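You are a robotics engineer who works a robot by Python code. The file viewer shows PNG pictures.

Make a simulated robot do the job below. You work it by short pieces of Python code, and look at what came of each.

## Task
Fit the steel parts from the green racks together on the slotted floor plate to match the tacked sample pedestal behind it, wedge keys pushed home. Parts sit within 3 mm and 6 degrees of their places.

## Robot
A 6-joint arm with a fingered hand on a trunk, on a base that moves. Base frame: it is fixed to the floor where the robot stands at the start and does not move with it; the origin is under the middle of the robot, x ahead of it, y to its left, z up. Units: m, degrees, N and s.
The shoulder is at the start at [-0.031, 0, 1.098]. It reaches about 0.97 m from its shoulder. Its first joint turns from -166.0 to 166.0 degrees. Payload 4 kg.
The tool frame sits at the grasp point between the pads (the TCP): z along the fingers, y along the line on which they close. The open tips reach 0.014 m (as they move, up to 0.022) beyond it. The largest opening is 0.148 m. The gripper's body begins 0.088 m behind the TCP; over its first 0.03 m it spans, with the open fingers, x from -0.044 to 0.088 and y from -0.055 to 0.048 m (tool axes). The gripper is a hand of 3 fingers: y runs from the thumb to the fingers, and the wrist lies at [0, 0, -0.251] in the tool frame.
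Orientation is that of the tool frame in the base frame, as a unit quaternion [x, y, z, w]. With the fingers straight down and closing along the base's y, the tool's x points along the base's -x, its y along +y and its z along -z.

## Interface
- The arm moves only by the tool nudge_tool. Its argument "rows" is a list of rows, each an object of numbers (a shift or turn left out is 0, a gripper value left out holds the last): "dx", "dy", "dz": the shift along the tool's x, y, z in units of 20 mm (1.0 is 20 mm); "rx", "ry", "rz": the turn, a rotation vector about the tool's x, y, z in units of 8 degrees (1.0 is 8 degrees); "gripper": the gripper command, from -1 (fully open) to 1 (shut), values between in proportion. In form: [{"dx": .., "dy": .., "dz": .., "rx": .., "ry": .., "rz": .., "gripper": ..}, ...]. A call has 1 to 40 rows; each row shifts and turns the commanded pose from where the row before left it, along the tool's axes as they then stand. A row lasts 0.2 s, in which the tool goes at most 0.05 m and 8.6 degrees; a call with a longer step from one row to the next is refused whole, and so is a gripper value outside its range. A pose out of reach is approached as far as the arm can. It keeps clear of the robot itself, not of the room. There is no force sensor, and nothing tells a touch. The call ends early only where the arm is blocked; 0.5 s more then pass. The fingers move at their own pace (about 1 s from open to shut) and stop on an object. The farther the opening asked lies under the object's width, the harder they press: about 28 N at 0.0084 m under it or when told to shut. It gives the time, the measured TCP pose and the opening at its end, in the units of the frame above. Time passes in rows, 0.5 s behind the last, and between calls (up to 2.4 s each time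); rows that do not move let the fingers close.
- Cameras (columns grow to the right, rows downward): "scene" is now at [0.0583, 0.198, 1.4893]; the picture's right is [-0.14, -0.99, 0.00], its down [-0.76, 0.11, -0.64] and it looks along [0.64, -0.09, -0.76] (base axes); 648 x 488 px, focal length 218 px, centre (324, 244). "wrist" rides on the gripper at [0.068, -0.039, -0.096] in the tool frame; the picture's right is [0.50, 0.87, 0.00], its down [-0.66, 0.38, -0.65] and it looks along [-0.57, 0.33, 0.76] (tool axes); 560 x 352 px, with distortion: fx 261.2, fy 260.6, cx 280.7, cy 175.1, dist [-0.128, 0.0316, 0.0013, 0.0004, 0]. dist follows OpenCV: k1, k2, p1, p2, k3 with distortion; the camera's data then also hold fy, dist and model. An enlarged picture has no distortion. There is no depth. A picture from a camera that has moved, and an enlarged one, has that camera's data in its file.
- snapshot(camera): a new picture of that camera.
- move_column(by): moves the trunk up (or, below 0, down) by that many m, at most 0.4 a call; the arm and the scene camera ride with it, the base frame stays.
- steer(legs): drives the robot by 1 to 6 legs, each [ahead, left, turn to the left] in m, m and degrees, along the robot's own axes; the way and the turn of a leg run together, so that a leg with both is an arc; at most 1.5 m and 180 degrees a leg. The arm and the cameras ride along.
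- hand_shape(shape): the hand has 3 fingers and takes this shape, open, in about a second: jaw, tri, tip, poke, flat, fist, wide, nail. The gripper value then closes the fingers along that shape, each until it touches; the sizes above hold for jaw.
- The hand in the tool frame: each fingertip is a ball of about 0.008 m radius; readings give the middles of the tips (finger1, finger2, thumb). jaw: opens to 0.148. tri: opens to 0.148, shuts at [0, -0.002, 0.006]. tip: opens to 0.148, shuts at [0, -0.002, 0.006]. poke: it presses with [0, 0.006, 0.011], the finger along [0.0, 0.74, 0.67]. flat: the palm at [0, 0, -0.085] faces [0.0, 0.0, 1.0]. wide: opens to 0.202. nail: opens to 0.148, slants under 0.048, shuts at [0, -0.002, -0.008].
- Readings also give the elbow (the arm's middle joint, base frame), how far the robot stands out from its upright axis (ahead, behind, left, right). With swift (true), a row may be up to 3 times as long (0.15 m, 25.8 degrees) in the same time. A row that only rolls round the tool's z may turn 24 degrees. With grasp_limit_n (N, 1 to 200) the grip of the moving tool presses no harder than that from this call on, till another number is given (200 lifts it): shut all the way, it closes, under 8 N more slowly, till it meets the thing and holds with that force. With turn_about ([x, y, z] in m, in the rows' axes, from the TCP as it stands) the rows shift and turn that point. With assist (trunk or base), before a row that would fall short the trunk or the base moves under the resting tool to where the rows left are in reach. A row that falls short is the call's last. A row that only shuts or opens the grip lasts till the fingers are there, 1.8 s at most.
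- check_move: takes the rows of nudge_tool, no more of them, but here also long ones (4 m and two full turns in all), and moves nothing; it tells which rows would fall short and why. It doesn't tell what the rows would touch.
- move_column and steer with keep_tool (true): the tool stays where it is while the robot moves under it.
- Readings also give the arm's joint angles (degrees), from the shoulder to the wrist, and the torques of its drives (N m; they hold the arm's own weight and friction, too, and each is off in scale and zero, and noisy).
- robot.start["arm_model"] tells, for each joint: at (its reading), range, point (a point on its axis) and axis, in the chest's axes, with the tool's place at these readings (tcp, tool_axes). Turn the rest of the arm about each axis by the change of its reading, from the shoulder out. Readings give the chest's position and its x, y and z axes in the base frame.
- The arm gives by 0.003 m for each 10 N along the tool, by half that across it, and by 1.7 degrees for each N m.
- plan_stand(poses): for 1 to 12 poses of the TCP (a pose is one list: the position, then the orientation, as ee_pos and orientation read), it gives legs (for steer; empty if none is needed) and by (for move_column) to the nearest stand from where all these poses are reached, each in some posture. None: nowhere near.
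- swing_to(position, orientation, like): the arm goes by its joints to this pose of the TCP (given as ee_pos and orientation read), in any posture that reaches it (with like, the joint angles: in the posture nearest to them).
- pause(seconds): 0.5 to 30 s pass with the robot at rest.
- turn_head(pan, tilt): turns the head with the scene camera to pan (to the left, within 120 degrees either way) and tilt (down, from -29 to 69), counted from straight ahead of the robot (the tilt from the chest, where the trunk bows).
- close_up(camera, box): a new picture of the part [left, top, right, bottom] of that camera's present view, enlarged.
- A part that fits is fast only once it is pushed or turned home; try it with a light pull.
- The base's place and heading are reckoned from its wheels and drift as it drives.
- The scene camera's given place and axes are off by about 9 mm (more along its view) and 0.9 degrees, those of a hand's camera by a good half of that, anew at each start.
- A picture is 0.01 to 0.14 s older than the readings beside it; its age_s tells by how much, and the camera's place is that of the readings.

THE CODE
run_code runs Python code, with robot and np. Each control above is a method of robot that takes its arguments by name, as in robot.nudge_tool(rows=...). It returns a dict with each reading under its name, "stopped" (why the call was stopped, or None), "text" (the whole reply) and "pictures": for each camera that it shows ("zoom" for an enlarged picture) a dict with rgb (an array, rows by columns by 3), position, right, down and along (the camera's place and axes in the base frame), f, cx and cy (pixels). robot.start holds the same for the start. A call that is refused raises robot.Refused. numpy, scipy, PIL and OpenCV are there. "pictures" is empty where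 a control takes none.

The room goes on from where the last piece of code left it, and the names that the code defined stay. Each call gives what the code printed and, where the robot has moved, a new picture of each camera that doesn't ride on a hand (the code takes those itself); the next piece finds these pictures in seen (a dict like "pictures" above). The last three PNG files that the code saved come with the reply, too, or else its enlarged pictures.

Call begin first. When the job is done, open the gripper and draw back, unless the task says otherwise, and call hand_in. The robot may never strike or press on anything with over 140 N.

Request:
begin()

```text
The code runs in /workdir/runs/start0.
time: 0.0
ee_pos: [0.3271, 0.1104, 1.1159]
orientation: [0.0, 1.0, 0.0, -0.001]
gripper_width: 0.1479
shape: jaw
fingertips: [[0.0717, 0.0415, 0.0056], [-0.0712, 0.041, 0.0057], [0.0, -0.0818, 0.006]]
joint angles: [-19.4, -7.5, 0.0, 113.2, -3.2, 66.0, -69.5]
joint torques: [-0.34, -9.78, 0.02, -6.3, 0.03, 0.14, 0.07]
elbow: [0.0185, -0.0047, 1.4727]
trunk travel left (down, up): [-0.25, 0.067]
robot x, y, heading: [-0.003, -0.0002, 0.1]
stands out: [0.41, 0.293, 0.345, 0.26]
chest position: [-0.0594, -0.0, 1.1022]
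chest axes: [[0.988, 0.0, -0.1542], [0.0, 1.0, 0.0], [0.1542, 0.0, 0.988]]
head pan, tilt: [-8.1, 49.8]
at 0 s; pictures: scene
```

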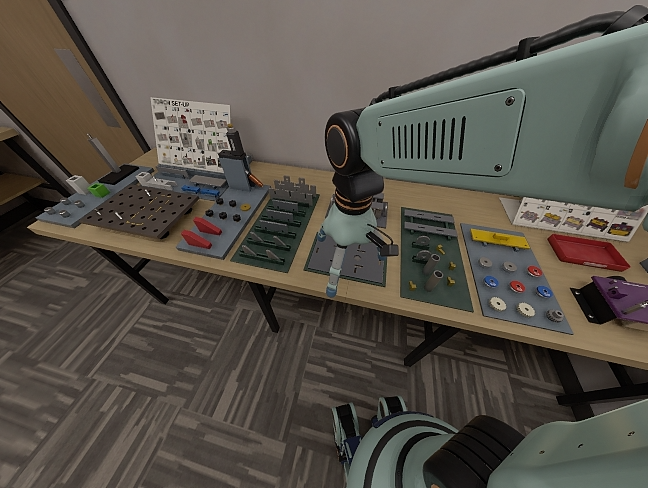

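```python
import json
print({k:v for k,v in robot.start.items() if k not in ('pictures','text')})
from PIL import Image
def save(p,name):
    Image.fromarray(p['rgb']).save(name)
r=robot.close_up(camera='scene',box=[220,160,490,330])
save(r['pictures']['zoom'],'z1.png')
print({k:v for k,v in r['pictures']['zoom'].items() if k!='rgb'})
r=robot.snapshot(camera='wrist')
save(r['pictures']['wrist'],'w1.png')
print({k:v for k,v in r['pictures']['wrist'].items() if k!='rgb'})
print(r['text'])
```

```text
{'stopped': None, 'time': 0.0, 'ee_pos': [0.3271, 0.1104, 1.1159], 'orientation': [0.0, 1.0, 0.0, -0.001], 'gripper_width': 0.1479, 'shape': 'jaw', 'fingertips': [[0.0717, 0.0415, 0.0056], [-0.0712, 0.041, 0.0057], [0.0, -0.0818, 0.006]], 'joint angles': [-19.4, -7.5, 0.0, 113.2, -3.2, 66.0, -69.5], 'joint torques': [-0.34, -9.78, 0.02, -6.3, 0.03, 0.14, 0.07], 'elbow': [0.0185, -0.0047, 1.4727], 'trunk travel left (down, up)': [-0.25, 0.067], 'robot x, y, heading': [-0.003, -0.0002, 0.1], 'stands out': [0.41, 0.293, 0.345, 0.26], 'chest position': [-0.0594, -0.0, 1.1022], 'chest axes': [[0.988, 0.0, -0.1542], [0.0, 1.0, 0.0], [0.1542, 0.0, 0.988]], 'head pan, tilt': [-8.1, 49.8], 'arm_model': {'at': [-19.41, -7.53, 0.0, 113.2, -3.22, 65.99, -69.49], 'range': [[-164.0, 164.0], [-84.0, 118.0], [0.0, 0.0], [2.0, 147.0], [-164.0, 164.0], [-115.0, 115.0], [-172.0, 172.0]], 'point': [[0.03, 0.0, -0.1675], [0.03, 0.0, 0.0], [0.0161, -0.0049, 0.1114], [0.0193, -0.0038, 0.3762], [0.1294, 0.035, 0.3829], [0.3428, 0.1102, 0.3194], [0.3536, 0.1102, 0.2503]], 'axis': [[0.0, 0.0, -1.0], [-0.3323, 0.9432, 0.0], [0.0, 0.0, 0.0], [-0.3323, 0.9432, 0.0], [0.9081, 0.32, -0.27], [-0.3461, 0.9366, -0.0541], [0.1543, -0.0001, -0.988]], 'slides': [False, False, False, False, False, False, False],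 'tcp': [0.3815, 0.1102, 0.0718], 'tool_axes': [[-0.988, 0.0001, -0.1543], [0.0001, 1.0, 0.0], [0.1543, -0.0001, -0.988]]}}
{'position': array([0.0583, 0.198 , 1.4893]), 'right': array([-0.1401, -0.9901,  0.    ]), 'down': array([-0.7568,  0.1071, -0.6448]), 'along': array([ 0.6384, -0.0903, -0.7643]), 'f': 522.5, 'cx': 249.6, 'cy': 241.6, 'age_s': 0.048}
{'position': array([0.259 , 0.0711, 1.2105]), 'right': array([-4.991e-01,  8.666e-01, -8.000e-04]), 'down': array([0.656 , 0.3784, 0.653 ]), 'along': array([ 0.5661,  0.3254, -0.7573]), 'f': 261.2, 'cx': 280.7, 'cy': 175.1, 'fy': 260.6, 'dist': array([-0.128 ,  0.0316,  0.0013,  0.0004,  0.    ]), 'model': 'radial', 'age_s': 0.031}
taken
at 0 s; pictures: z1.png, w1.png
```

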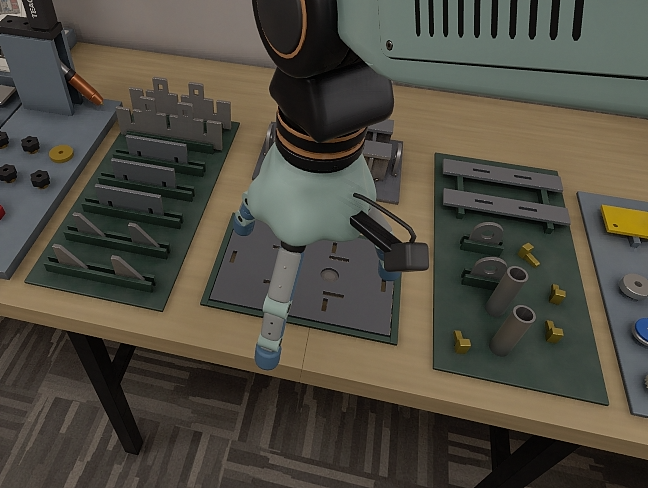

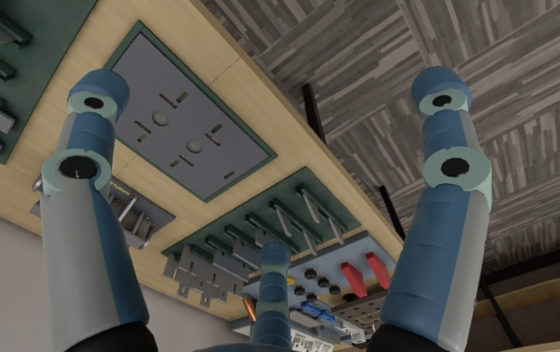

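```python
from scipy.spatial.transform import Rotation as Rot
import cv2, time
S={}
def upd(r):
    if 'ee_pos' in r:
        S['r']=r; S['p']=np.array(r['ee_pos']); S['R']=Rot.from_quat(r['orientation'])
    return r
upd(robot.start)
S['cp']=S['p'].copy(); S['cR']=S['R']
def info(r=None):
    r=r or S['r']
    print('t',r['time'],'stopped',r['stopped'],'pos',r['ee_pos'],'q',r['orientation'],'w',r['gripper_width'],'J',r['joint angles'])
RD=Rot.from_quat([0,1,0,0])
def plan_rows(p0,R0,p1,R1,step=0.03,astep=7,g=None):
    p0=np.array(p0,float);p1=np.array(p1,float)
    rv=(R0.inv()*R1).as_rotvec()
    n=max(1,int(np.ceil(max(np.linalg.norm(p1-p0)/step,np.degrees(np.linalg.norm(rv))/astep)-1e-9)))
    rows=[];R=R0
    for i in range(n):
        d=R.inv().apply((p1-p0)/n)/0.02
        rr=np.degrees(rv/n)/8
        row=dict(dx=float(d[0]),dy=float(d[1]),dz=float(d[2]),rx=float(rr[0]),ry=float(rr[1]),rz=float(rr[2]))
        if g is not None: row['gripper']=g
        rows.append(row)
        R=R*Rot.from_rotvec(rv/n)
    return rows
rows=plan_rows(S['p'],S['R'],[0.25,-0.25,1.15],RD)
print(robot.check_move(rows=rows)['text'])
r=upd(robot.nudge_tool(rows=rows)); print(r['text'])
print(r['pictures'].keys())
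```

```text
every row is in reach
fingertips at the last pose, as now bent (base frame): [[0.18, -0.209, 1.143], [0.322, -0.209, 1.143], [0.251, -0.332, 1.143]]
time: 3.1
ee_pos: [0.2501, -0.2496, 1.1473]
orientation: [0.0, 1.0, 0.001, 0.001]
gripper_width: 0.1479
shape: jaw
fingertips: [[0.0717, 0.0415, 0.0056], [-0.0712, 0.041, 0.0057], [0.0, -0.0818, 0.006]]
joint angles: [47.1, -6.4, 0.0, 108.7, 7.0, 71.8, -139.0]
joint torques: [0.83, -9.85, 0.08, -6.31, -0.03, 0.02, 0.08]
elbow: [0.0247, 0.0025, 1.4698]
joints allow a turn about the tool's z of: [310.0, -30.0]
trunk travel left (down, up): [-0.25, 0.067]
robot x, y, heading: [-0.003, -0.0002, 0.1]
stands out: [0.334, 0.293, 0.344, 0.341]
chest position: [-0.0594, -0.0, 1.1022]
chest axes: [[0.988, 0.0, -0.1542], [0.0, 1.0, 0.0], [0.1542, 0.0, 0.988]]
head pan, tilt: [-8.1, 49.8]
dict_keys([])
at 3 s; pictures: scene
```

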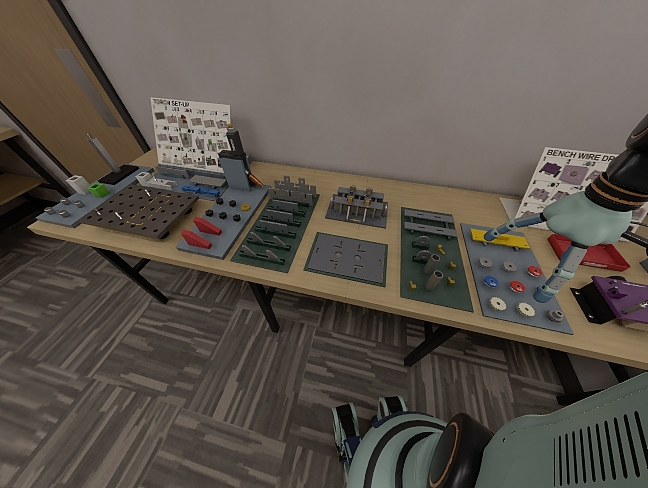

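```python
def zoom(box,name,cam='scene'):
    r=robot.close_up(camera=cam,box=box); p=r['pictures']['zoom']; save(p,name); P[name]=p; return p
P={}
zoom([315,175,400,238],'sample0.png')
zoom([295,222,400,295],'plate0.png')
zoom([215,165,335,280],'left0.png')
for k,p in P.items(): print(k,p['rgb'].shape,p['f'])
```

```text
sample0.png (488, 648, 3) 1659.6
plate0.png (488, 648, 3) 1343.5
left0.png (488, 648, 3) 923.8
at 3 s; pictures: sample0.png, plate0.png, left0.png
```

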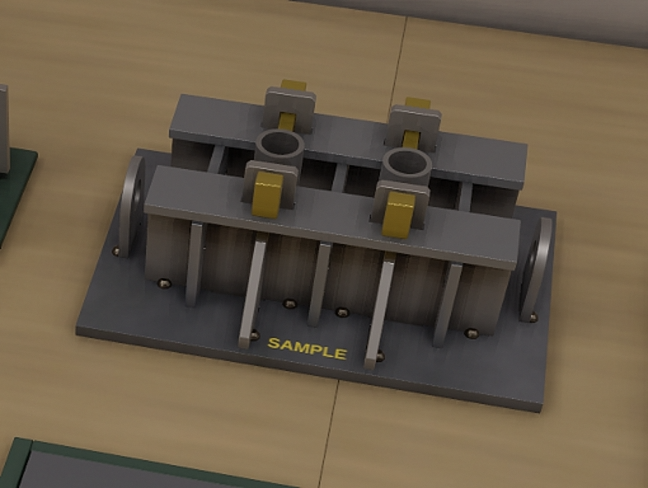

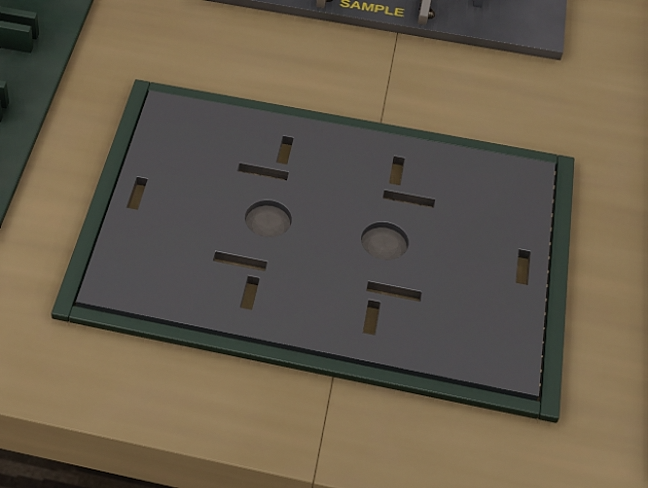

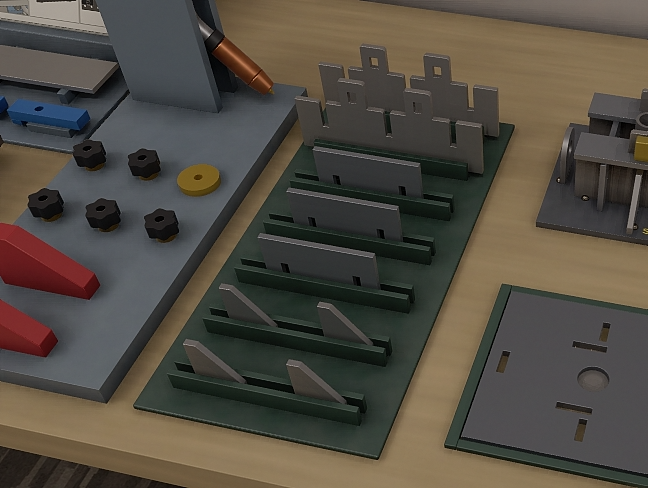

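```python
zoom([390,200,480,268],'right0.png');zoom([390,248,480,316],'right1.png');zoom([255,168,330,224],'left1.png')
```

```text
at 3 s; pictures: right0.png, right1.png, left1.png
```

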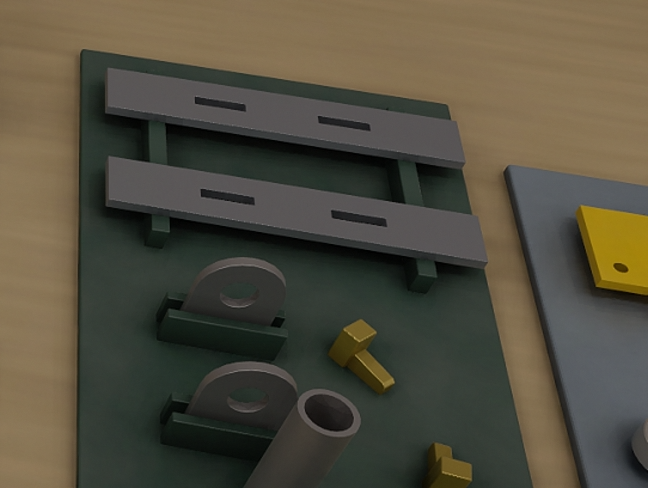

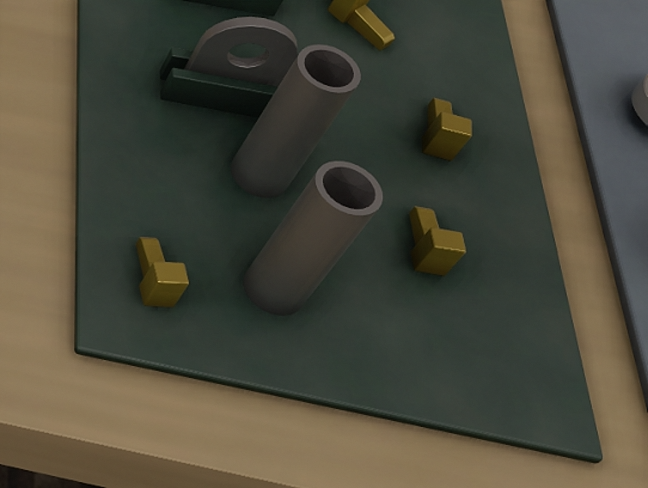

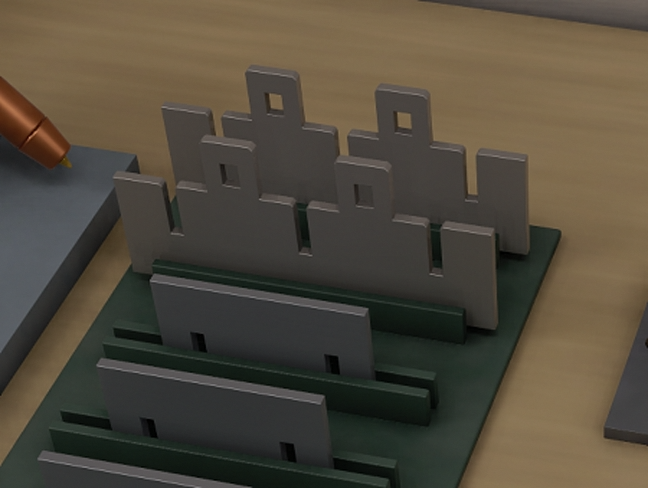

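```python
def ray(p,uv):
    uv=np.array(uv,float)
    if 'dist' in p and p.get('dist') is not None:
        K=np.array([[p['f'],0,p['cx']],[0,p['fy'],p['cy']],[0,0,1]])
        x,y=cv2.undistortPointsIter(uv.reshape(1,1,2),K,np.array(p['dist'],float),None,None,(3,50,1e-9)).ravel()
    else:
        x=(uv[0]-p['cx'])/p['f'];y=(uv[1]-p['cy'])/p.get('fy',p['f'])
    d=np.array(p['along'])+x*np.array(p['right'])+y*np.array(p['down'])
    return np.array(p['position'],float),d/np.linalg.norm(d)
def onz(p,uv,z):
    o,d=ray(p,uv); return o+d*(z-o[2])/d[2]
def tri(obs):
    A=np.zeros((3,3));b=np.zeros(3)
    rs=[ray(p,uv) for p,uv in obs]
    for o,d in rs:
        M=np.eye(3)-np.outer(d,d);A+=M;b+=M@o
    X=np.linalg.solve(A,b)
    return X,[float(np.linalg.norm(np.cross(X-o,d))) for o,d in rs]
np.set_printoptions(precision=4,suppress=True,linewidth=160)
r=robot.snapshot(camera='wrist'); P['w2']=r['pictures']['wrist']; save(P['w2'],'w2.png')
for z in (0.70,0.75):
  print(z)
  for uv in [(52,318),(558,420),(574,158),(137,80)]: print(onz(P['plate0.png'],uv,z))
  for uv in [(135,407),(378,457),(514,125)]: print('L',onz(P['left0.png'],uv,z))
  for uv in [(76,352),(601,461)]: print('R',onz(P['right1.png'],uv,z))
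  for uv in [(82,50),(448,104)]: print('R',onz(P['right0.png'],uv,z))
```

```text
0.7
[0.5823 0.2133 0.7   ]
[ 0.456  -0.1104  0.7   ]
[ 0.6716 -0.1947  0.7   ]
[0.8    0.1273 0.7   ]
L [0.6783 0.5308 0.7   ]
L [0.5805 0.2805 0.7   ]
L [1.0976 0.076  0.7   ]
R [ 0.405  -0.1548  0.7   ]
R [ 0.3073 -0.404   0.7   ]
R [ 0.9232 -0.3566  0.7   ]
R [ 0.826  -0.6044  0.7   ]
0.75
[0.5491 0.2123 0.75  ]
[ 0.4308 -0.0908  0.75  ]
[ 0.6327 -0.1698  0.75  ]
[0.7531 0.1318 0.75  ]
L [0.639  0.5097 0.75  ]
L [0.5474 0.2753 0.75  ]
L [1.0318 0.0837 0.75  ]
R [ 0.383  -0.1324  0.75  ]
R [ 0.2915 -0.3658  0.75  ]
R [ 0.8684 -0.3214  0.75  ]
R [ 0.7774 -0.5536  0.75  ]
at 3 s; pictures: w2.png
```

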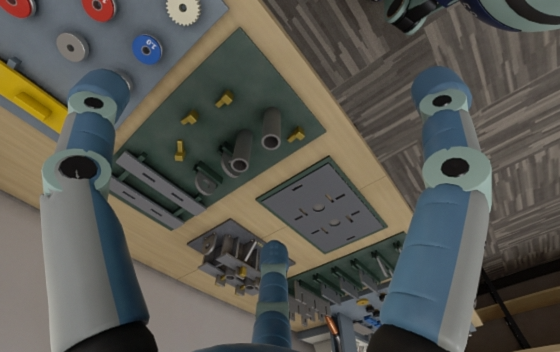

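```python
for a,b in zip([(52,318),(558,420),(574,158),(137,80)],[(389,230),(330,156),(257,197),(325,259)]):
    print(tri([(P['plate0.png'],a),(P['w2'],b)]))
print(tri([(P['right1.png'],(76,352)),(P['w2'],(327,131))]))
print(tri([(P['right1.png'],(601,461)),(P['w2'],(241,28))]))
r=upd(robot.turn_head(pan=-20,tilt=69)); info()
```

```text
(array([0.4941, 0.2098, 0.8472]), [0.008006849805085965, 0.008006849805086064])
(array([ 0.3913, -0.0569,  0.8393]), [0.004904696344645628, 0.004904696344645518])
(array([ 0.5674, -0.1272,  0.8379]), [0.002363497993086983, 0.0023634979930868437])
(array([0.6692, 0.1384, 0.8538]), [0.01019407883004455, 0.010194078830044489])
(array([ 0.35  , -0.0943,  0.8369]), [0.004684485902093171, 0.004684485902093099])
(array([ 0.2708, -0.3026,  0.8332]), [0.005335382014669369, 0.005335382014669491])
t 4.3 stopped None pos [0.2502, -0.2491, 1.1473] q [0.0, 1.0, -0.001, 0.0] w 0.1479 J [46.9, -6.5, 0.0, 108.8, 6.8, 71.7, -138.7]
at 4 s; pictures: scene
```

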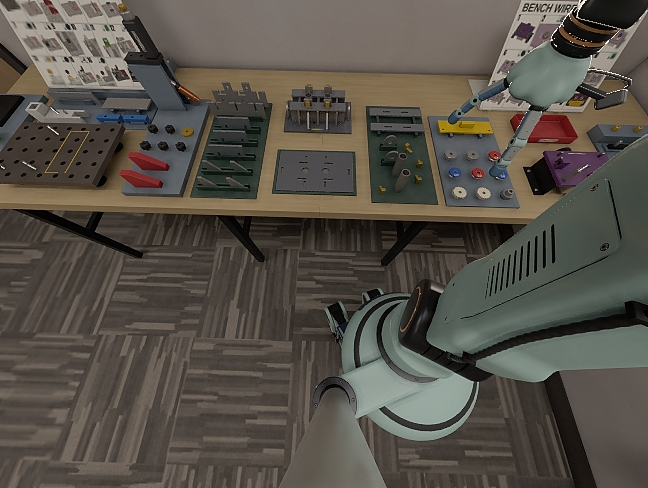

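```python
TH=np.radians(-21.0); O=np.array([0.53,0.04,0.0])
def T2B(v): 
    c,s=np.cos(TH),np.sin(TH); v=np.array(v,float); return O+np.array([c*v[0]-s*v[1],s*v[0]+c*v[1],v[2]])
def B2T(v):
    c,s=np.cos(TH),np.sin(TH); v=np.array(v,float)-O; return np.array([c*v[0]+s*v[1],-s*v[0]+c*v[1],v[2]])
def RT(yaw): return Rot.from_euler('z',TH+np.radians(yaw))*RD
def pose(v,yaw): return list(map(float,T2B(v)))+list(map(float,RT(yaw).as_quat()))
sc=seen['scene']
for nm,uv in dict(edge1=(200,210),edge2=(450,221),web=(238,110),cap=(395,120),gus=(215,185),wheel=(335,305),wheel2=(372,290)).items():
    print(nm,B2T(onz(sc,uv,0.84 if 'wheel' not in nm else 0.1)))
print('robot',B2T([0,0,0]))
for ps in ([pose([0,0,0.9],0)],[pose([0.29,0.3,0.9],90)],[pose([0.29,0.3,0.9],90),pose([0.29,-0.3,0.87],90),pose([0,0,0.9],0),pose([-0.09,0,0.87],0),pose([0.29,0.3,1.0],90)]):
    print(robot.plan_stand(poses=ps)['text'])
zoom([440,0,648,200],'hand0.png')
```

```text
edge1 [-0.1644  0.3739  0.84  ]
edge2 [-0.1897 -0.4383  0.84  ]
web [0.2994 0.3241 0.84  ]
cap [ 0.2553 -0.3062  0.84  ]
gus [-0.0655  0.3444  0.84  ]
wheel [-0.3844 -0.1037  0.1   ]
wheel2 [-0.2899 -0.3337  0.1   ]
robot [-0.4805 -0.2273  0.    ]
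legs: []
by: 0.0
legs: [[0.45, 0.15, 0.0]]
by: -0.2
legs: None
by: None
at 4 s; pictures: scene, hand0.png
```

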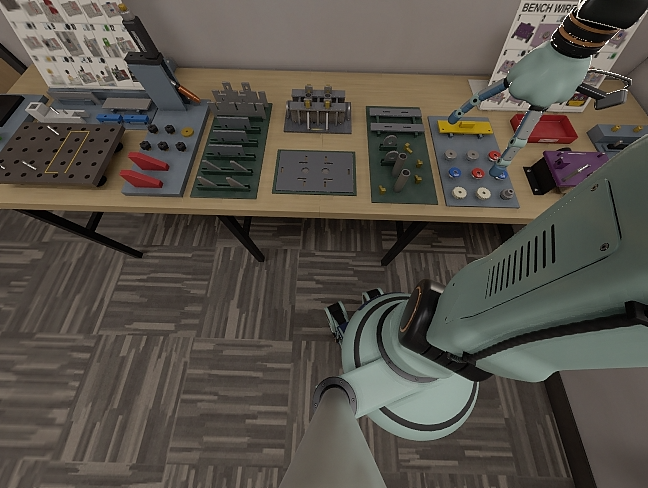

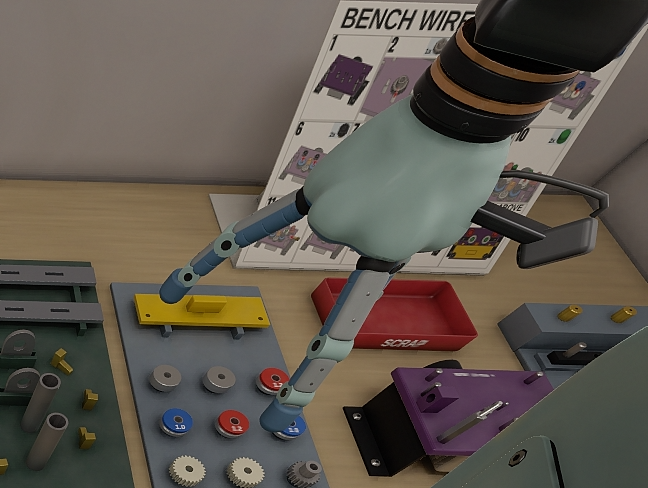

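```python
for nm,uv in dict(foot1=(262,260),foot2=(385,265),foot3=(140,255)).items(): print(nm,B2T(onz(sc,uv,0.02)))
r=upd(robot.steer(legs=[[0,0,-21],[0,0.227,0]])); print(r['text'])
r=upd(robot.turn_head(pan=0,tilt=69))
```

```text
foot1 [-0.0843  0.398   0.02  ]
foot2 [-0.1044 -0.4506  0.02  ]
foot3 [-0.0638  1.2545  0.02  ]
time: 8.1
ee_pos: [0.228, -0.1103, 1.1473]
orientation: [0.183, 0.983, -0.001, 0.0]
gripper_width: 0.1479
shape: jaw
fingertips: [[0.0717, 0.0415, 0.0056], [-0.0712, 0.041, 0.0057], [0.0, -0.0818, 0.006]]
joint angles: [46.9, -6.5, 0.0, 108.8, 6.8, 71.7, -138.7]
joint torques: [1.41, -9.27, 0.16, -6.63, 0.05, 0.15, 0.03]
elbow: [0.1057, 0.2045, 1.4697]
trunk travel left (down, up): [-0.25, 0.067]
robot x, y, heading: [0.0828, 0.2124, -21.0]
stands out: [0.335, 0.293, 0.345, 0.341]
chest position: [0.026, 0.2334, 1.103]
chest axes: [[0.9223, -0.3543, -0.1542], [0.3586, 0.9335, 0.0004], [0.1438, -0.0557, 0.988]]
head pan, tilt: [-19.9, 68.7]
at 9 s; pictures: scene
```

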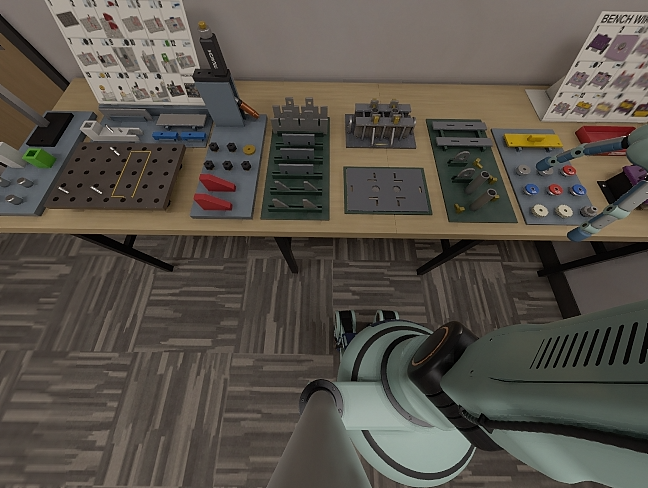

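```python
AM=robot.start['arm_model']
def fk(q):
    # chest frame
    R=np.eye(3);t=np.zeros(3)
    for i in range(7):
        if i==2: continue
        a=np.array(AM['axis'][i]);a=a/np.linalg.norm(a);p=np.array(AM['point'][i])
        Ri=Rot.from_rotvec(a*np.radians(q[i]-AM['at'][i])).as_matrix()
        t=t+R@(p-Ri@p);R=R@Ri
    return R@np.array(AM['tcp'])+t, R@np.array(AM['tool_axes']).T
def fkb(r):
    C=np.array(r['chest axes']).T;p,R=fk(r['joint angles']);return C@p+np.array(r['chest position']),C@R
print(fkb(S['r']),S['p'])
S['cp']=S['p'].copy()
rows=plan_rows(S['p'],S['R'],T2B([-0.25,-0.2,1.15]),RT(0))
r=upd(robot.nudge_tool(rows=rows)); print(r['stands out'])
def chest(r): print('chestT',B2T(r['chest position']),'bow',np.degrees(np.arcsin(-r['chest axes'][0][2])),r['trunk travel left (down, up)'],r['stands out'],'tcp',B2T(r['ee_pos']))
chest(r)
r=upd(robot.move_column(by=-0.1)); chest(r)
r=upd(robot.move_column(by=0.1)); chest(r)
```

```text
(array([ 0.2281, -0.1106,  1.1467]), array([[-0.9335,  0.3587,  0.0001],
       [ 0.3586,  0.9335, -0.0007],
       [-0.0003, -0.0006, -0.9999]])) [ 0.2286 -0.1086  1.1479]
[0.312, 0.293, 0.334, 0.293]
chestT [-0.54    0.0004  1.1021] bow 8.876200815720864 [-0.25, 0.067] [0.312, 0.293, 0.334, 0.293] tcp [-0.2512 -0.2013  1.1487]
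chestT [-0.5477  0.0012  1.0065] bow 11.303146724875685 [-0.15, 0.167] [0.313, 0.316, 0.335, 0.294] tcp [-0.2495 -0.2023  1.0477]
chestT [-0.54    0.0028  1.1013] bow 8.841408302252962 [-0.25, 0.067] [0.313, 0.293, 0.335, 0.293] tcp [-0.2498 -0.2017  1.1484]
at 14 s; pictures: scene
```

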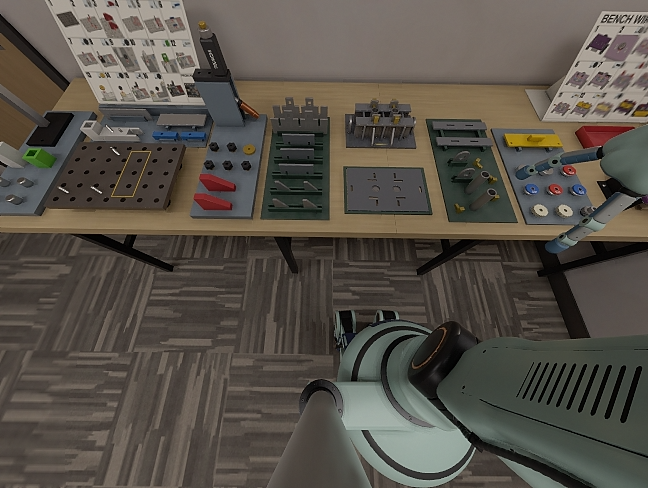

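```python
sc=seen['scene']
for z in (0.8,0.85,0.9,0.95):
    print(z,[B2T(onz(sc,uv,z))[:2] for uv in [(400,320),(340,385),(420,485)]])
print([B2T(onz(sc,uv,0.84))[:2] for uv in [(400,233),(300,231)]])
print([B2T(onz(sc,uv,0.4))[:2] for uv in [(345,310),(385,310)]])
zoom([290,280,500,488],'body.png')
```

```text
0.8 [array([-0.4228, -0.0081]), array([-0.5832,  0.1694]), array([-0.7795, -0.0083])]
0.85 [array([-0.4246,  0.0084]), array([-0.573 ,  0.1726]), array([-0.7545,  0.0082])]
0.9 [array([-0.4263,  0.0249]), array([-0.5627,  0.1757]), array([-0.7294,  0.0248])]
0.95 [array([-0.4281,  0.0414]), array([-0.5524,  0.1788]), array([-0.7044,  0.0413])]
[array([-0.1661, -0.0279]), array([-0.1588,  0.2865])]
[array([-0.364 ,  0.1125]), array([-0.3642, -0.0753])]
at 14 s; pictures: body.png
```

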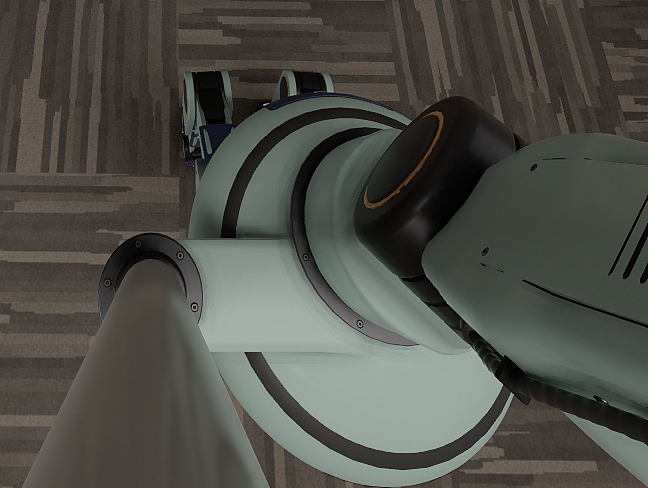

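```python
r=upd(robot.steer(legs=[[0.15,0.0,0]])); info(); chest(r); print(r['robot x, y, heading'])
from scipy.optimize import least_squares
RANGE=np.array(AM['range']); IDX=[0,1,3,4,5,6]
def ik(pb,Rb,q0=None,r=None):
    r=r or S['r'];C=np.array(r['chest axes']).T;C=Rot.from_matrix(C).as_matrix()
    pc=C.T@(np.array(pb)-np.array(r['chest position']));Rc=C.T@Rb.as_matrix()
    q0=np.array(r['joint angles'] if q0 is None else q0,float)
    def f(x):
        q=np.zeros(7);q[IDX]=x;p,R=fk(q)
        return np.r_[(p-pc),0.3*Rot.from_matrix(Rc.T@R).as_rotvec()]
    lo=RANGE[IDX,0].copy();hi=RANGE[IDX,1].copy();lo[5]=-400;hi[5]=400
    s=least_squares(f,np.clip(q0[IDX],lo+.1,hi-.1),bounds=(lo,hi))
    q=np.zeros(7);q[IDX]=s.x
    return q.round(1),round(float(np.linalg.norm(s.fun)),4)
for v,y in [([0,0,0.9],0),([0,0,0.9],90),([0,0,0.9],-90),([-0.07,0,0.87],0),([-0.09,0.3,0.87],90),([0.26,0.31,0.92],90),([0.26,0.31,1.0],90),([0.25,-0.3,0.87],90),([0.25,0,1.0],0)]:
    print(v,y,ik(T2B(v),RT(y),q0=[0,0,0,100,0,70,-90]))
```

```text
t 15.6 stopped None pos [0.3661, -0.1131, 1.1481] q [0.183, 0.983, 0.0, -0.003] w 0.1479 J [43.5, -13.7, 0.0, 115.7, 6.1, 71.9, -135.1]
chestT [-0.3891  0.0005  1.1024] bow 8.864602945266217 [-0.25, 0.067] [0.313, 0.293, 0.335, 0.294] tcp [-0.0981 -0.2017  1.1481]
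[0.2239, 0.1617, -21.1]
[0, 0, 0.9] 0 (array([  0. ,  10.9,   0. , 132. ,  -0. ,  28.2, -90.1]), 0.0)
[0, 0, 0.9] 90 (array([   0. ,   10.9,    0. ,  132. ,    0. ,   28.2, -180.1]), 0.0)
[0, 0, 0.9] -90 (array([ -0. ,  10.9,   0. , 132. ,   0. ,  28.2,  -0.1]), 0.0)
[-0.07, 0, 0.87] 0 (array([  0. ,   9.6,   0. , 145. ,   0. ,  16.6, -90.1]), 0.0)
[-0.09, 0.3, 0.87] 90 (array([ -48.8,   22.3,    0. ,  124.5,  -14.2,   28.2, -119. ]), 0.0)
[0.26, 0.31, 0.92] 90 (array([ -27.3,   55. ,    0. ,   43.9,   -4.2,   73.2, -151.8]), 0.0)
[0.26, 0.31, 1.0] 90 (array([ -27.8,   52.7,    0. ,   35.4,   -4.1,   84.1, -152.1]), 0.0)
[0.25, -0.3, 0.87] 90 (array([  26.6,   55. ,    0. ,   52.3,    4.4,   64.8, -208.2]), 0.0)
[0.25, 0, 1.0] 0 (array([ -0. ,  32.7,   0. ,  71.7,  -0. ,  66.7, -90. ]), 0.0)
at 16 s; pictures: scene
```

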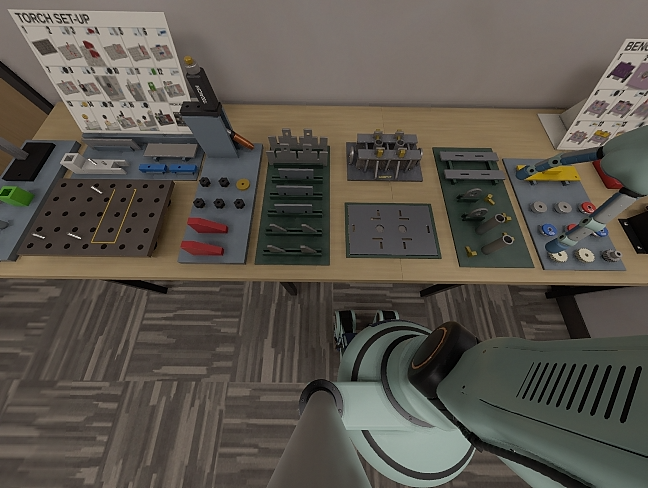

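```python
import pickle
def Tpose(r=None):
    r=r or S['r']
    return B2T(r['ee_pos']), Rot.from_euler('z',-TH)*Rot.from_quat(r['orientation'])
def RY(yaw,tilt=None):
    R=Rot.from_euler('z',yaw,degrees=True)*RD
    if tilt is not None: R=Rot.from_rotvec(np.radians(tilt))*R
    return R
def show():
    p,R=Tpose(); z=R.apply([0,0,1]); y=R.apply([0,1,0])
    print('t',S['r']['time'],S['r']['stopped'],'T mm',(p*1000).round(1),'yaw %.2f'%np.degrees(np.arctan2(-y[0],y[1])),'z-dir deg',np.degrees(z[:2]).round(2),'w',S['r']['gripper_width'],'J',S['r']['joint angles'])
def nudge(rows,**k):
    out=None
    for i in range(0,len(rows),40):
        out=upd(robot.nudge_tool(rows=rows[i:i+40],**k))
        if out['stopped']: print('STOPPED',out['stopped']); break
    return out
def goto(v,R=None,step=0.03,astep=7,g=None,fix=0,**k):
    p0,R0=Tpose()
    if R is None: R=R0
    r=nudge(plan_rows(p0,R0,v,R,step,astep,g),**k)
    for i in range(fix):
        if r['stopped']: break
        p0,R0=Tpose()
        if np.linalg.norm(p0-v)<0.0005 and np.degrees((R0.inv()*R).magnitude())<0.25: break
        r=nudge(plan_rows(p0,R0,v,R,step,astep),**k)
    return r
def wsnap(name,sv=True):
    r=robot.snapshot(camera='wrist');p=r['pictures']['wrist'];p['T']=Tpose();p['r']=S['r'];P[name]=p
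    if sv: save(p,name+'.png')
    return p
def wzoom(box,name,sv=True):
    r=robot.close_up(camera='wrist',box=[float(b) for b in box]);p=r['pictures']['zoom'];p['T']=Tpose();p['r']=S['r'];P[name]=p
    if sv: save(p,name+'.png')
    return p
goto([0.0,0.0,1.10],RY(0)); show()
goto([-0.02,-0.03,1.0],RY(0)); show()
for i in range(3):
    nudge([{}]); show()
wsnap('a0'); p=wzoom([100,0,460,226],'a0z'); print({k:v for k,v in p.items() if k not in('rgb','r')},p['rgb'].shape)
```

```text
t 17.7 None T mm [   0.3   -0.4 1100.4] yaw -0.09 z-dir deg [-0.34 -0.06] w 0.1479 J [-0.1, -9.3, 0.0, 117.3, -0.2, 63.4, -89.8]
t 18.9 None T mm [ -18.9  -29.8 1000.7] yaw -0.09 z-dir deg [0.07 0.25] w 0.1479 J [5.7, -4.2, 0.0, 130.3, 1.5, 44.9, -96.7]
t 19.2 None T mm [-20.  -29.7 999.6] yaw -0.09 z-dir deg [0.2  0.15] w 0.1479 J [5.6, -4.3, 0.0, 130.5, 1.4, 44.8, -96.5]
t 19.5 None T mm [-19.9 -29.8 999.6] yaw -0.09 z-dir deg [0.23 0.04] w 0.1479 J [5.6, -4.3, 0.0, 130.4, 1.4, 44.9, -96.5]
t 19.8 None T mm [-19.9 -29.8 999.6] yaw -0.09 z-dir deg [0.23 0.04] w 0.1479 J [5.6, -4.3, 0.0, 130.4, 1.4, 44.9, -96.5]
{'position': array([0.4205, 0.0061, 1.0962]), 'right': array([-0.1547,  0.988 , -0.0006]), 'down': array([0.7445, 0.1169, 0.6574]), 'along': array([ 0.6496,  0.1012, -0.7536]), 'f': 362.3, 'cx': 281.5, 'cy': 274.2, 'age_s': 0.022, 'T': (array([-0.0199, -0.0298,  0.9996]), Rotation.from_matrix(array([[-1.    ,  0.0016,  0.0039],
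                            [ 0.0016,  1.    ,  0.0007],
                            [-0.0039,  0.0007, -1.    ]])))} (350, 560, 3)
at 20 s; pictures: scene, a0.png, a0z.png
```

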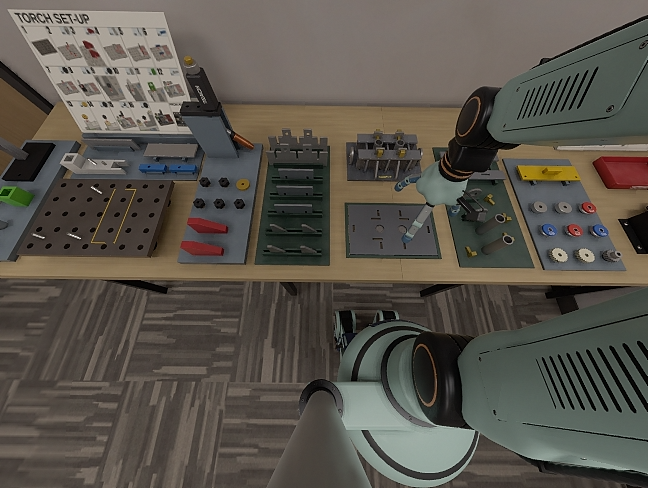

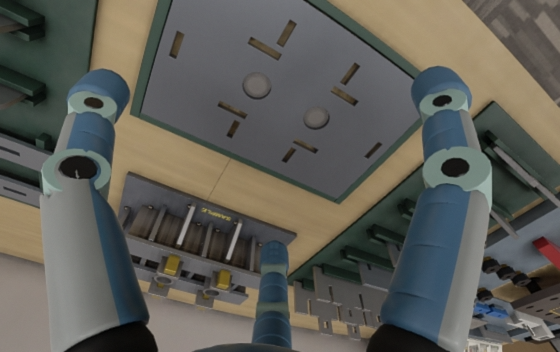

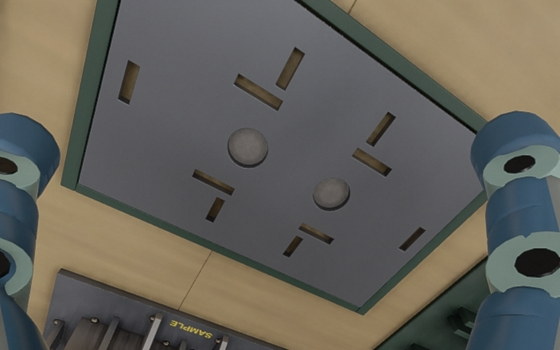

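```python
KW=np.array([[261.2,0,280.7],[0,260.6,175.1],[0,0,1]]);DW=np.array([-0.128,0.0316,0.0013,0.0004,0])
# nominal camera in tool frame
p=P['a0']; Rb=Rot.from_quat(p['r']['orientation'])
CN_t=Rb.inv().apply(np.array(p['position'])-np.array(p['r']['ee_pos']))
CN_R=Rot.from_matrix(Rb.inv().as_matrix()@np.array([p['right'],p['down'],p['along']]).T)
print(CN_t,CN_R.as_matrix().T)
CAL=dict(t=CN_t.copy(),R=CN_R)
def cam(p):
    # camera pose in table frame
    if 'cam' in p: return p['cam']
    if 'T' in p:
        t,R=p['T']; return t+R.apply(CAL['t']),(R*CAL['R']).as_matrix()
    Rz=Rot.from_euler('z',-TH).as_matrix()
    return B2T(p['position']),Rz@np.array([p['right'],p['down'],p['along']]).T
def proj(p,X,c=None):
    o,R=c or cam(p);X=np.atleast_2d(np.array(X,float));Y=(X-o)@R
    x=Y[:,0]/Y[:,2];y=Y[:,1]/Y[:,2]
    if p.get('dist') is not None:
        k1,k2,p1,p2,k3=p['dist'];r2=x*x+y*y;s=1+k1*r2+k2*r2*r2
        x,y=x*s+2*p1*x*y+p2*(r2+2*x*x),y*s+p1*(r2+2*y*y)+2*p2*x*y
    return np.c_[x*p['f']+p['cx'],y*p.get('fy',p['f'])+p['cy']]
def ray(p,uv):
    uv=np.array(uv,float)
    if p.get('dist') is not None:
        x,y=cv2.undistortPointsIter(uv.reshape(1,1,2),KW,DW,None,None,(3,50,1e-9)).ravel()
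    else:
        x=(uv[0]-p['cx'])/p['f'];y=(uv[1]-p['cy'])/p.get('fy',p['f'])
    o,R=cam(p);d=R@np.array([x,y,1]);return o,d/np.linalg.norm(d)
t0=time.time()
for b in ([140,0,420,176],[0,0,280,176],[280,176,560,352],[200,100,293.33,158.67],[200,100,260,160],[0,0,560,352]):
    p=wzoom(b,'tmp',False);print(b,p['f'],p['cx'],p['cy'],p['rgb'].shape,p.get('fy'),time.time()-t0)
print(robot.pause(seconds=0.5)['time'])
```

```text
[ 0.0697 -0.0411 -0.0969] [[ 0.4998  0.8661 -0.0007]
 [-0.6551  0.3775 -0.6545]
 [-0.5666  0.3276  0.756 ]]
[140, 0, 420, 176] 469.8 281.7 348.2 (350, 560, 3) None 2.187655448913574
[0, 0, 280, 176] 448.1 558.1 348.3 (350, 560, 3) None 3.6679821014404297
[280, 176, 560, 352] 453.2 3.5 -0.9 (350, 560, 3) None 5.487166881561279
[200, 100, 293.33, 158.67] 1506.8 481.5 444.9 (350, 560, 3) None 6.840705871582031
[200, 100, 260, 160] 1475.2 571.9 435.6 (350, 560, 3) None 8.58559775352478
[0, 0, 560, 352] 225.4 280.8 175.1 (350, 560, 3) None 10.181809425354004
20.3
at 20 s; pictures: scene, 042_zoom.png, 043_zoom.png, 044_zoom.png
```

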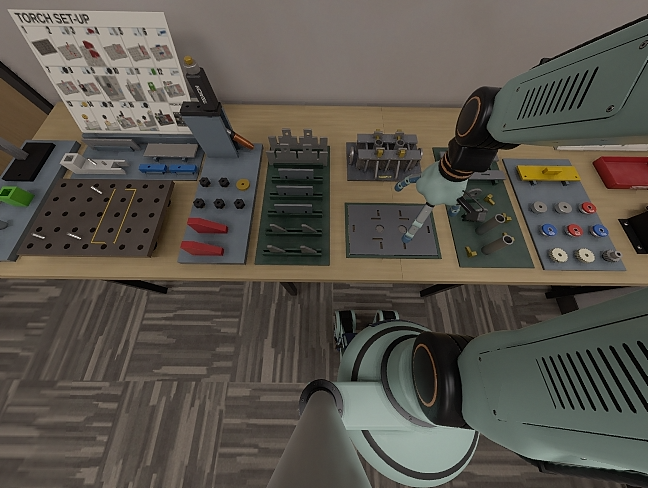

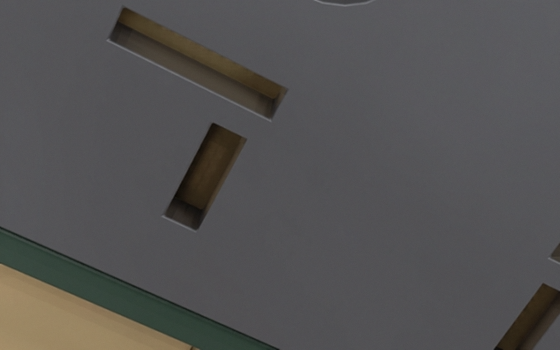

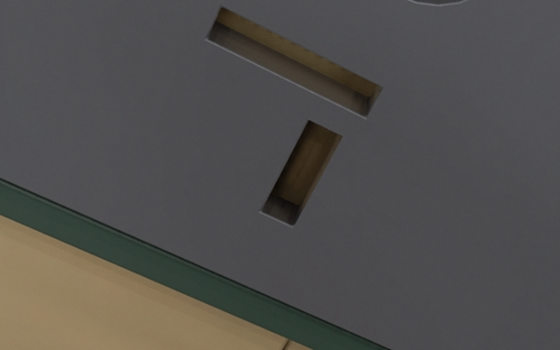

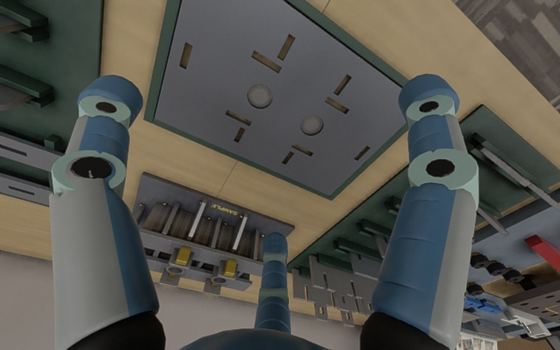

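```python
def camtool(p,r):
    Rb=Rot.from_quat(r['orientation'])
    t=Rb.inv().apply(np.array(p['position'])-np.array(r['ee_pos']))
    R=Rot.from_matrix(Rb.inv().as_matrix()@np.array([p['right'],p['down'],p['along']]).T)
    return (t*1000).round(1),np.degrees((R*CN_R.inv()).as_rotvec()).round(2)
for i in range(4):
    r=upd(robot.pause(seconds=1.0)); s=robot.snapshot(camera='wrist'); p=s['pictures']['wrist']
    print(r['time'],r['ee_pos'],r['orientation'],p['position'],camtool(p,r),r['chest position'],r['joint angles'])
print(s.keys())
for i in range(3):
    goto([-0.02+0.01*(i+1),-0.03,1.0],RY(0))
    for j in range(3):
        r=S['r']; s=robot.snapshot(camera='wrist'); p=s['pictures']['wrist']
        print(r['time'],r['ee_pos'],r['orientation'],p['position'],camtool(p,r),r['chest position'],r['joint angles'])
        r=upd(robot.pause(seconds=0.5))
```

```text
21.3 [0.5007, 0.0193, 0.9997] [0.183, 0.983, 0.0, 0.002] [0.4205 0.0061 1.0963] (array([ 69.7, -41.1, -96.9]), array([0., 0., 0.])) [0.1672, 0.1797, 1.1029] [5.6, -4.3, 0.0, 130.4, 1.4, 44.9, -96.5]
22.3 [0.5007, 0.0193, 0.9997] [0.183, 0.983, 0.0, 0.002] [0.4205 0.0061 1.0963] (array([ 69.7, -41.1, -96.9]), array([-0., -0., -0.])) [0.1672, 0.1797, 1.1029] [5.6, -4.3, 0.0, 130.4, 1.4, 44.9, -96.5]
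23.3 [0.5007, 0.0193, 0.9997] [0.183, 0.983, 0.0, 0.002] [0.4205 0.0061 1.0963] (array([ 69.7, -41.1, -96.9]), array([-0.,  0., -0.])) [0.1672, 0.1797, 1.1029] [5.6, -4.3, 0.0, 130.4, 1.4, 44.9, -96.5]
24.3 [0.5007, 0.0193, 0.9997] [0.183, 0.983, 0.0, 0.002] [0.4205 0.0061 1.0963] (array([ 69.7, -41.1, -96.9]), array([0., 0., 0.])) [0.1672, 0.1797, 1.1029] [5.6, -4.3, 0.0, 130.4, 1.4, 44.9, -96.5]
dict_keys(['stopped', 'text', 'taken', 'pictures'])
24.9 [0.5098, 0.0159, 1.0009] [0.182, 0.983, 0.001, 0.001] [0.4309 0.0021 1.0963] (array([ 68.6, -40.9, -95.6]), array([ 0.12, -0.04,  0.07])) [0.1675, 0.1796, 1.103] [5.4, -2.9, 0.0, 128.6, 1.4, 45.4, -96.3]
25.4 [0.5095, 0.016, 1.0009] [0.183, 0.983, 0.001, 0.003] [0.4304 0.0023 1.0961] (array([ 68.3, -41. , -95.7]), array([ 0.16,  0.11, -0.03])) [0.1672, 0.1797, 1.1029] [5.4, -2.9, 0.0, 128.7, 1.4, 45.3, -96.3]
25.9 [0.5095, 0.016, 1.0009] [0.183, 0.983, 0.001, 0.003] [0.4304 0.0023 1.0962] (array([ 68.3, -41. , -95.8]), array([ 0.16,  0.1 , -0.02])) [0.1672, 0.1797, 1.1029] [5.4, -2.9, 0.0, 128.7, 1.4, 45.3, -96.3]
27.1 [0.5186, 0.0123, 0.9985] [0.18, 0.984, 0.001, -0.002] [ 0.4431 -0.0036  1.0941] (array([ 65.4, -41.5, -95.4]), array([ 0.03,  0.2 , -0.22])) [0.167, 0.1798, 1.1029] [5.4, -0.9, 0.0, 126.5, 1.3, 45.9, -96.7]
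27.6 [0.5186, 0.0123, 0.9984] [0.18, 0.984, 0.001, -0.002] [ 0.4431 -0.0036  1.094 ] (array([ 65.4, -41.5, -95.4]), array([ 0.03,  0.17, -0.22])) [0.1672, 0.1797, 1.1029] [5.4, -1.0, 0.0, 126.6, 1.3, 45.9, -96.7]
28.1 [0.5187, 0.0122, 0.9984] [0.18, 0.984, 0.001, -0.002] [ 0.4432 -0.0036  1.094 ] (array([ 65.4, -41.4, -95.4]), array([ 0.03,  0.17, -0.22])) [0.1672, 0.1797, 1.1029] [5.4, -1.0, 0.0, 126.6, 1.3, 45.9, -96.7]
29.3 [0.5291, 0.0086, 1.0003] [0.183, 0.983, -0.003, -0.004] [ 0.4519 -0.0044  1.097 ] (array([ 68. , -40.6, -95.9]), array([-0.04, -0.  , -0.04])) [0.1672, 0.1797, 1.1029] [4.7, 0.3, 0.0, 124.5, 0.4, 46.7, -95.0]
29.8 [0.5295, 0.0088, 1.0002] [0.183, 0.983, -0.003, -0.003] [ 0.4522 -0.0042  1.0969] (array([ 67.9, -40.6, -96.1]), array([-0.04,  0.07, -0.04])) [0.1672, 0.1797, 1.1029] [4.7, 0.3, 0.0, 124.5, 0.4, 46.6, -94.9]
30.3 [0.5295, 0.0088, 1.0003] [0.183, 0.983, -0.003, -0.003] [ 0.4522 -0.0042  1.0969] (array([ 67.9, -40.6, -96. ]), array([-0.04,  0.07, -0.04])) [0.1672, 0.1797, 1.1029] [4.7, 0.3, 0.0, 124.5, 0.4, 46.6, -95.0]
at 31 s; pictures: scene
```

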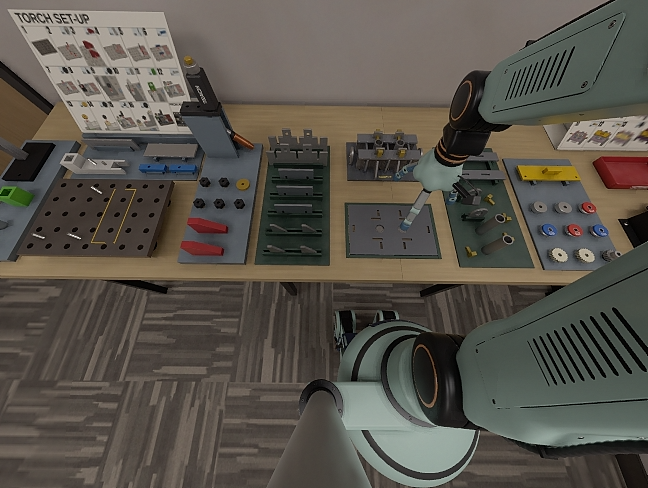

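```python
RZT=Rot.from_euler('z',-TH)
CN_t=np.array([0.068,-0.0395,-0.096])
_R=np.array([[0.4991,0.8666,0.0008],[-0.656,0.3784,-0.653],[-0.5661,0.3254,0.7573]]).T
print(np.degrees((Rot.from_matrix(_R)*CN_R.inv()).as_rotvec()))
def rawcam(p):
    return B2T(p['position']),RZT*Rot.from_matrix(np.array([p['right'],p['down'],p['along']]).T)
def ikT(v,R,q0=None): return ik(T2B(v),RZT.inv()*R,q0)
def lookpose(tg,R,dist,px=(280,150)):
    d=np.array([(px[0]-280.7)/261,(px[1]-175)/261,1]);d/=np.linalg.norm(d)
    return np.array(tg)-R.apply(CAL['t']+CAL['R'].apply(d*dist))
def boxfor(X,margin=8):
    pp=dict(T=Tpose(),f=261.2,fy=260.6,cx=280.7,cy=175.1,dist=DW)
    uv=proj(pp,X);lo=uv.min(0)-margin;hi=uv.max(0)+margin
    c=(lo+hi)/2;w=max(hi[0]-lo[0],(hi[1]-lo[1])*1.6,60);w=min(w,560);h=w/1.6
    c[0]=np.clip(c[0],w/2,560-w/2);c[1]=np.clip(c[1],h/2,352-h/2)
    return [c[0]-w/2,c[1]-h/2,c[0]+w/2,c[1]+h/2]
CAL=dict(t=CN_t.copy(),R=CN_R)
views=[]
for yaw,tl in [(0,None),(55,None),(0,[0,18,0]),(-60,None),(-60,[-18,0,0]),(-120,None),(-120,[0,-20,0]),(-180,None),(-180,[10,-20,0]),(-235,None),(-235,[18,0,0])]:
    R=RY(yaw,tl)
    for dist in np.arange(0.22,0.45,0.005):
        v=lookpose([0,0,0.85],R,dist,(280,110))
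        if v[2]>0.985: break
    q,e=ikT(v,R,[0,0,0,100,0,60,-90-yaw]);print(yaw,tl,round(dist,3),v,q,e);views.append((v,R))
```

```text
[0.1322 0.0562 0.0482]
0 None 0.26 [-0.0341 -0.0189  0.9859] [  3.6  -4.4   0.  133.8   0.8  41.8 -94.2] 0.0
55 None 0.26 [-0.0041 -0.0388  0.9859] [   6.7   -0.3    0.   128.4    1.5   43.1 -152.8] 0.0
0 [0, 18, 0] 0.26 [ 0.0095 -0.0189  0.9898] [  2.5  11.7   0.  112.3  -0.5  65.1 -92.4] 0.0
-60 None 0.26 [-0.0334  0.0201  0.9859] [ -3.8  -4.3   0.  133.6  -0.9  41.9 -25.6] 0.0
-60 [-18, 0, 0] 0.28 [-0.0412  0.071   0.9886] [-26.8   0.8   0.  130.1 -25.6  52.4  14.5] 0.0
-120 None 0.26 [0.0007 0.039  0.9859] [ -6.7   0.3   0.  127.5  -1.5  43.3  37.6] 0.0
-120 [0, -20, 0] 0.27 [-0.0488  0.0435  0.9863] [-12.1 -14.6   0.  147.  -15.6  21.8  55.3] 0.0145
-180 None 0.26 [0.0341 0.0189 0.9859] [ -3.    4.3   0.  121.8  -0.6  45.   93.3] 0.0
-180 [10, -20, 0] 0.255 [-0.015  -0.0059  0.9855] [ 11.6 -10.2   0.  145.2  41.2  23.6  42.5] 0.0
-235 None 0.26 [ 0.035  -0.0171  0.9859] [  2.7   4.4   0.  121.7   0.6  45.  141.9] 0.0
-235 [18, 0, 0] 0.275 [ 0.0412 -0.0652  0.9857] [ 20.7  10.    0.  116.7  24.8  54.3 108. ] 0.0
at 31 s; pictures: none, as the robot has not moved
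```

```python
def settle():
    return upd(robot.pause(seconds=0.5))
reg=np.array([[x,y,0.85] for x in(-0.07,0.07) for y in (-0.135,0.135)])
R=RY(-120,[0,15,0]); views[6]=(lookpose([0,0,0.85],R,0.27,(280,110)),R); print(views[6][0],ikT(*views[6]))
for i,(v,R) in enumerate(views):
    r=goto(v,R); settle(); show()
    if r['stopped']: break
    wzoom(boxfor(reg),'c%d'%i,False)
def sheet(ims,name,cols=3,w=None):
    ims=[P[i]['rgb'] if isinstance(i,str) else i for i in ims]
    if w: ims=[cv2.resize(i,(w,int(i.shape[0]*w/i.shape[1])),interpolation=cv2.INTER_AREA) for i in ims]
    H=max(i.shape[0] for i in ims);W=max(i.shape[1] for i in ims);rows=(len(ims)+cols-1)//cols
    out=np.zeros((H*rows,W*cols,3),np.uint8)
    for k,i in enumerate(ims): out[k//cols*H:k//cols*H+i.shape[0],k%cols*W:k%cols*W+i.shape[1]]=i
    Image.fromarray(out).save(name)
sheet(['c%d'%i for i in range(11)],'cal.png',3,420)
```

```text
[0.0382 0.0435 0.9897] (array([ -5.7,  13.7,   0. , 108.5,   0.7,  64. ,  35.3]), 0.0)
t 32.0 None T mm [-33.2 -19.2 986. ] yaw -0.20 z-dir deg [0.2  0.15] w 0.1479 J [3.9, -4.5, 0.0, 133.7, 1.1, 41.8, -94.6]
t 34.6 None T mm [ -4.2 -38.8 984.2] yaw 55.33 z-dir deg [0. 0.] w 0.1479 J [6.8, -0.3, 0.0, 128.4, 1.6, 43.1, -153.3]
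t 37.3 None T mm [ 10.5 -18.9 991.8] yaw -0.12 z-dir deg [-17.84   0.05] w 0.1479 J [2.7, 11.7, 0.0, 112.1, -0.5, 65.4, -92.5]
t 40.0 None T mm [-33.5  17.7 985.1] yaw -60.08 z-dir deg [ 0.11 -0.04] w 0.1479 J [-3.5, -4.4, 0.0, 133.7, -0.9, 41.8, -25.8]
t 41.6 None T mm [-40.8  72.2 989.2] yaw -61.09 z-dir deg [  0.05 -17.54] w 0.1479 J [-26.8, 0.6, 0.0, 130.2, -25.5, 52.3, 14.3]
t 44.3 None T mm [ -0.8  40.9 985.4] yaw -120.10 z-dir deg [ 0.06 -0.25] w 0.1479 J [-7.0, 0.2, 0.0, 127.6, -1.9, 43.4, 38.4]
t 45.8 None T mm [ 37.2  41.5 990.1] yaw -120.96 z-dir deg [-14.8    0.37] w 0.1479 J [-5.3, 13.5, 0.0, 108.5, 0.9, 64.1, 34.9]
t 48.5 None T mm [ 35.9  18.3 986.1] yaw -179.73 z-dir deg [ 0.04 -0.23] w 0.1479 J [-3.0, 4.5, 0.0, 121.5, -0.8, 45.2, 93.3]
t 50.2 None T mm [-15.1  -5.7 987.4] yaw -178.12 z-dir deg [19.52  9.92] w 0.1479 J [11.7, -10.4, 0.0, 145.1, 40.6, 24.1, 42.9]
t 52.9 None T mm [ 34.6 -17.3 983.4] yaw 124.97 z-dir deg [ 0.11 -0.03] w 0.1479 J [2.6, 4.5, 0.0, 121.9, 0.5, 44.7, 142.1]
t 54.8 None T mm [ 41.2 -66.4 984.8] yaw 123.77 z-dir deg [-0.34 17.5 ] w 0.1479 J [20.6, 10.2, 0.0, 116.4, 24.5, 54.5, 108.4]
at 55 s; pictures: scene, cal.png
```

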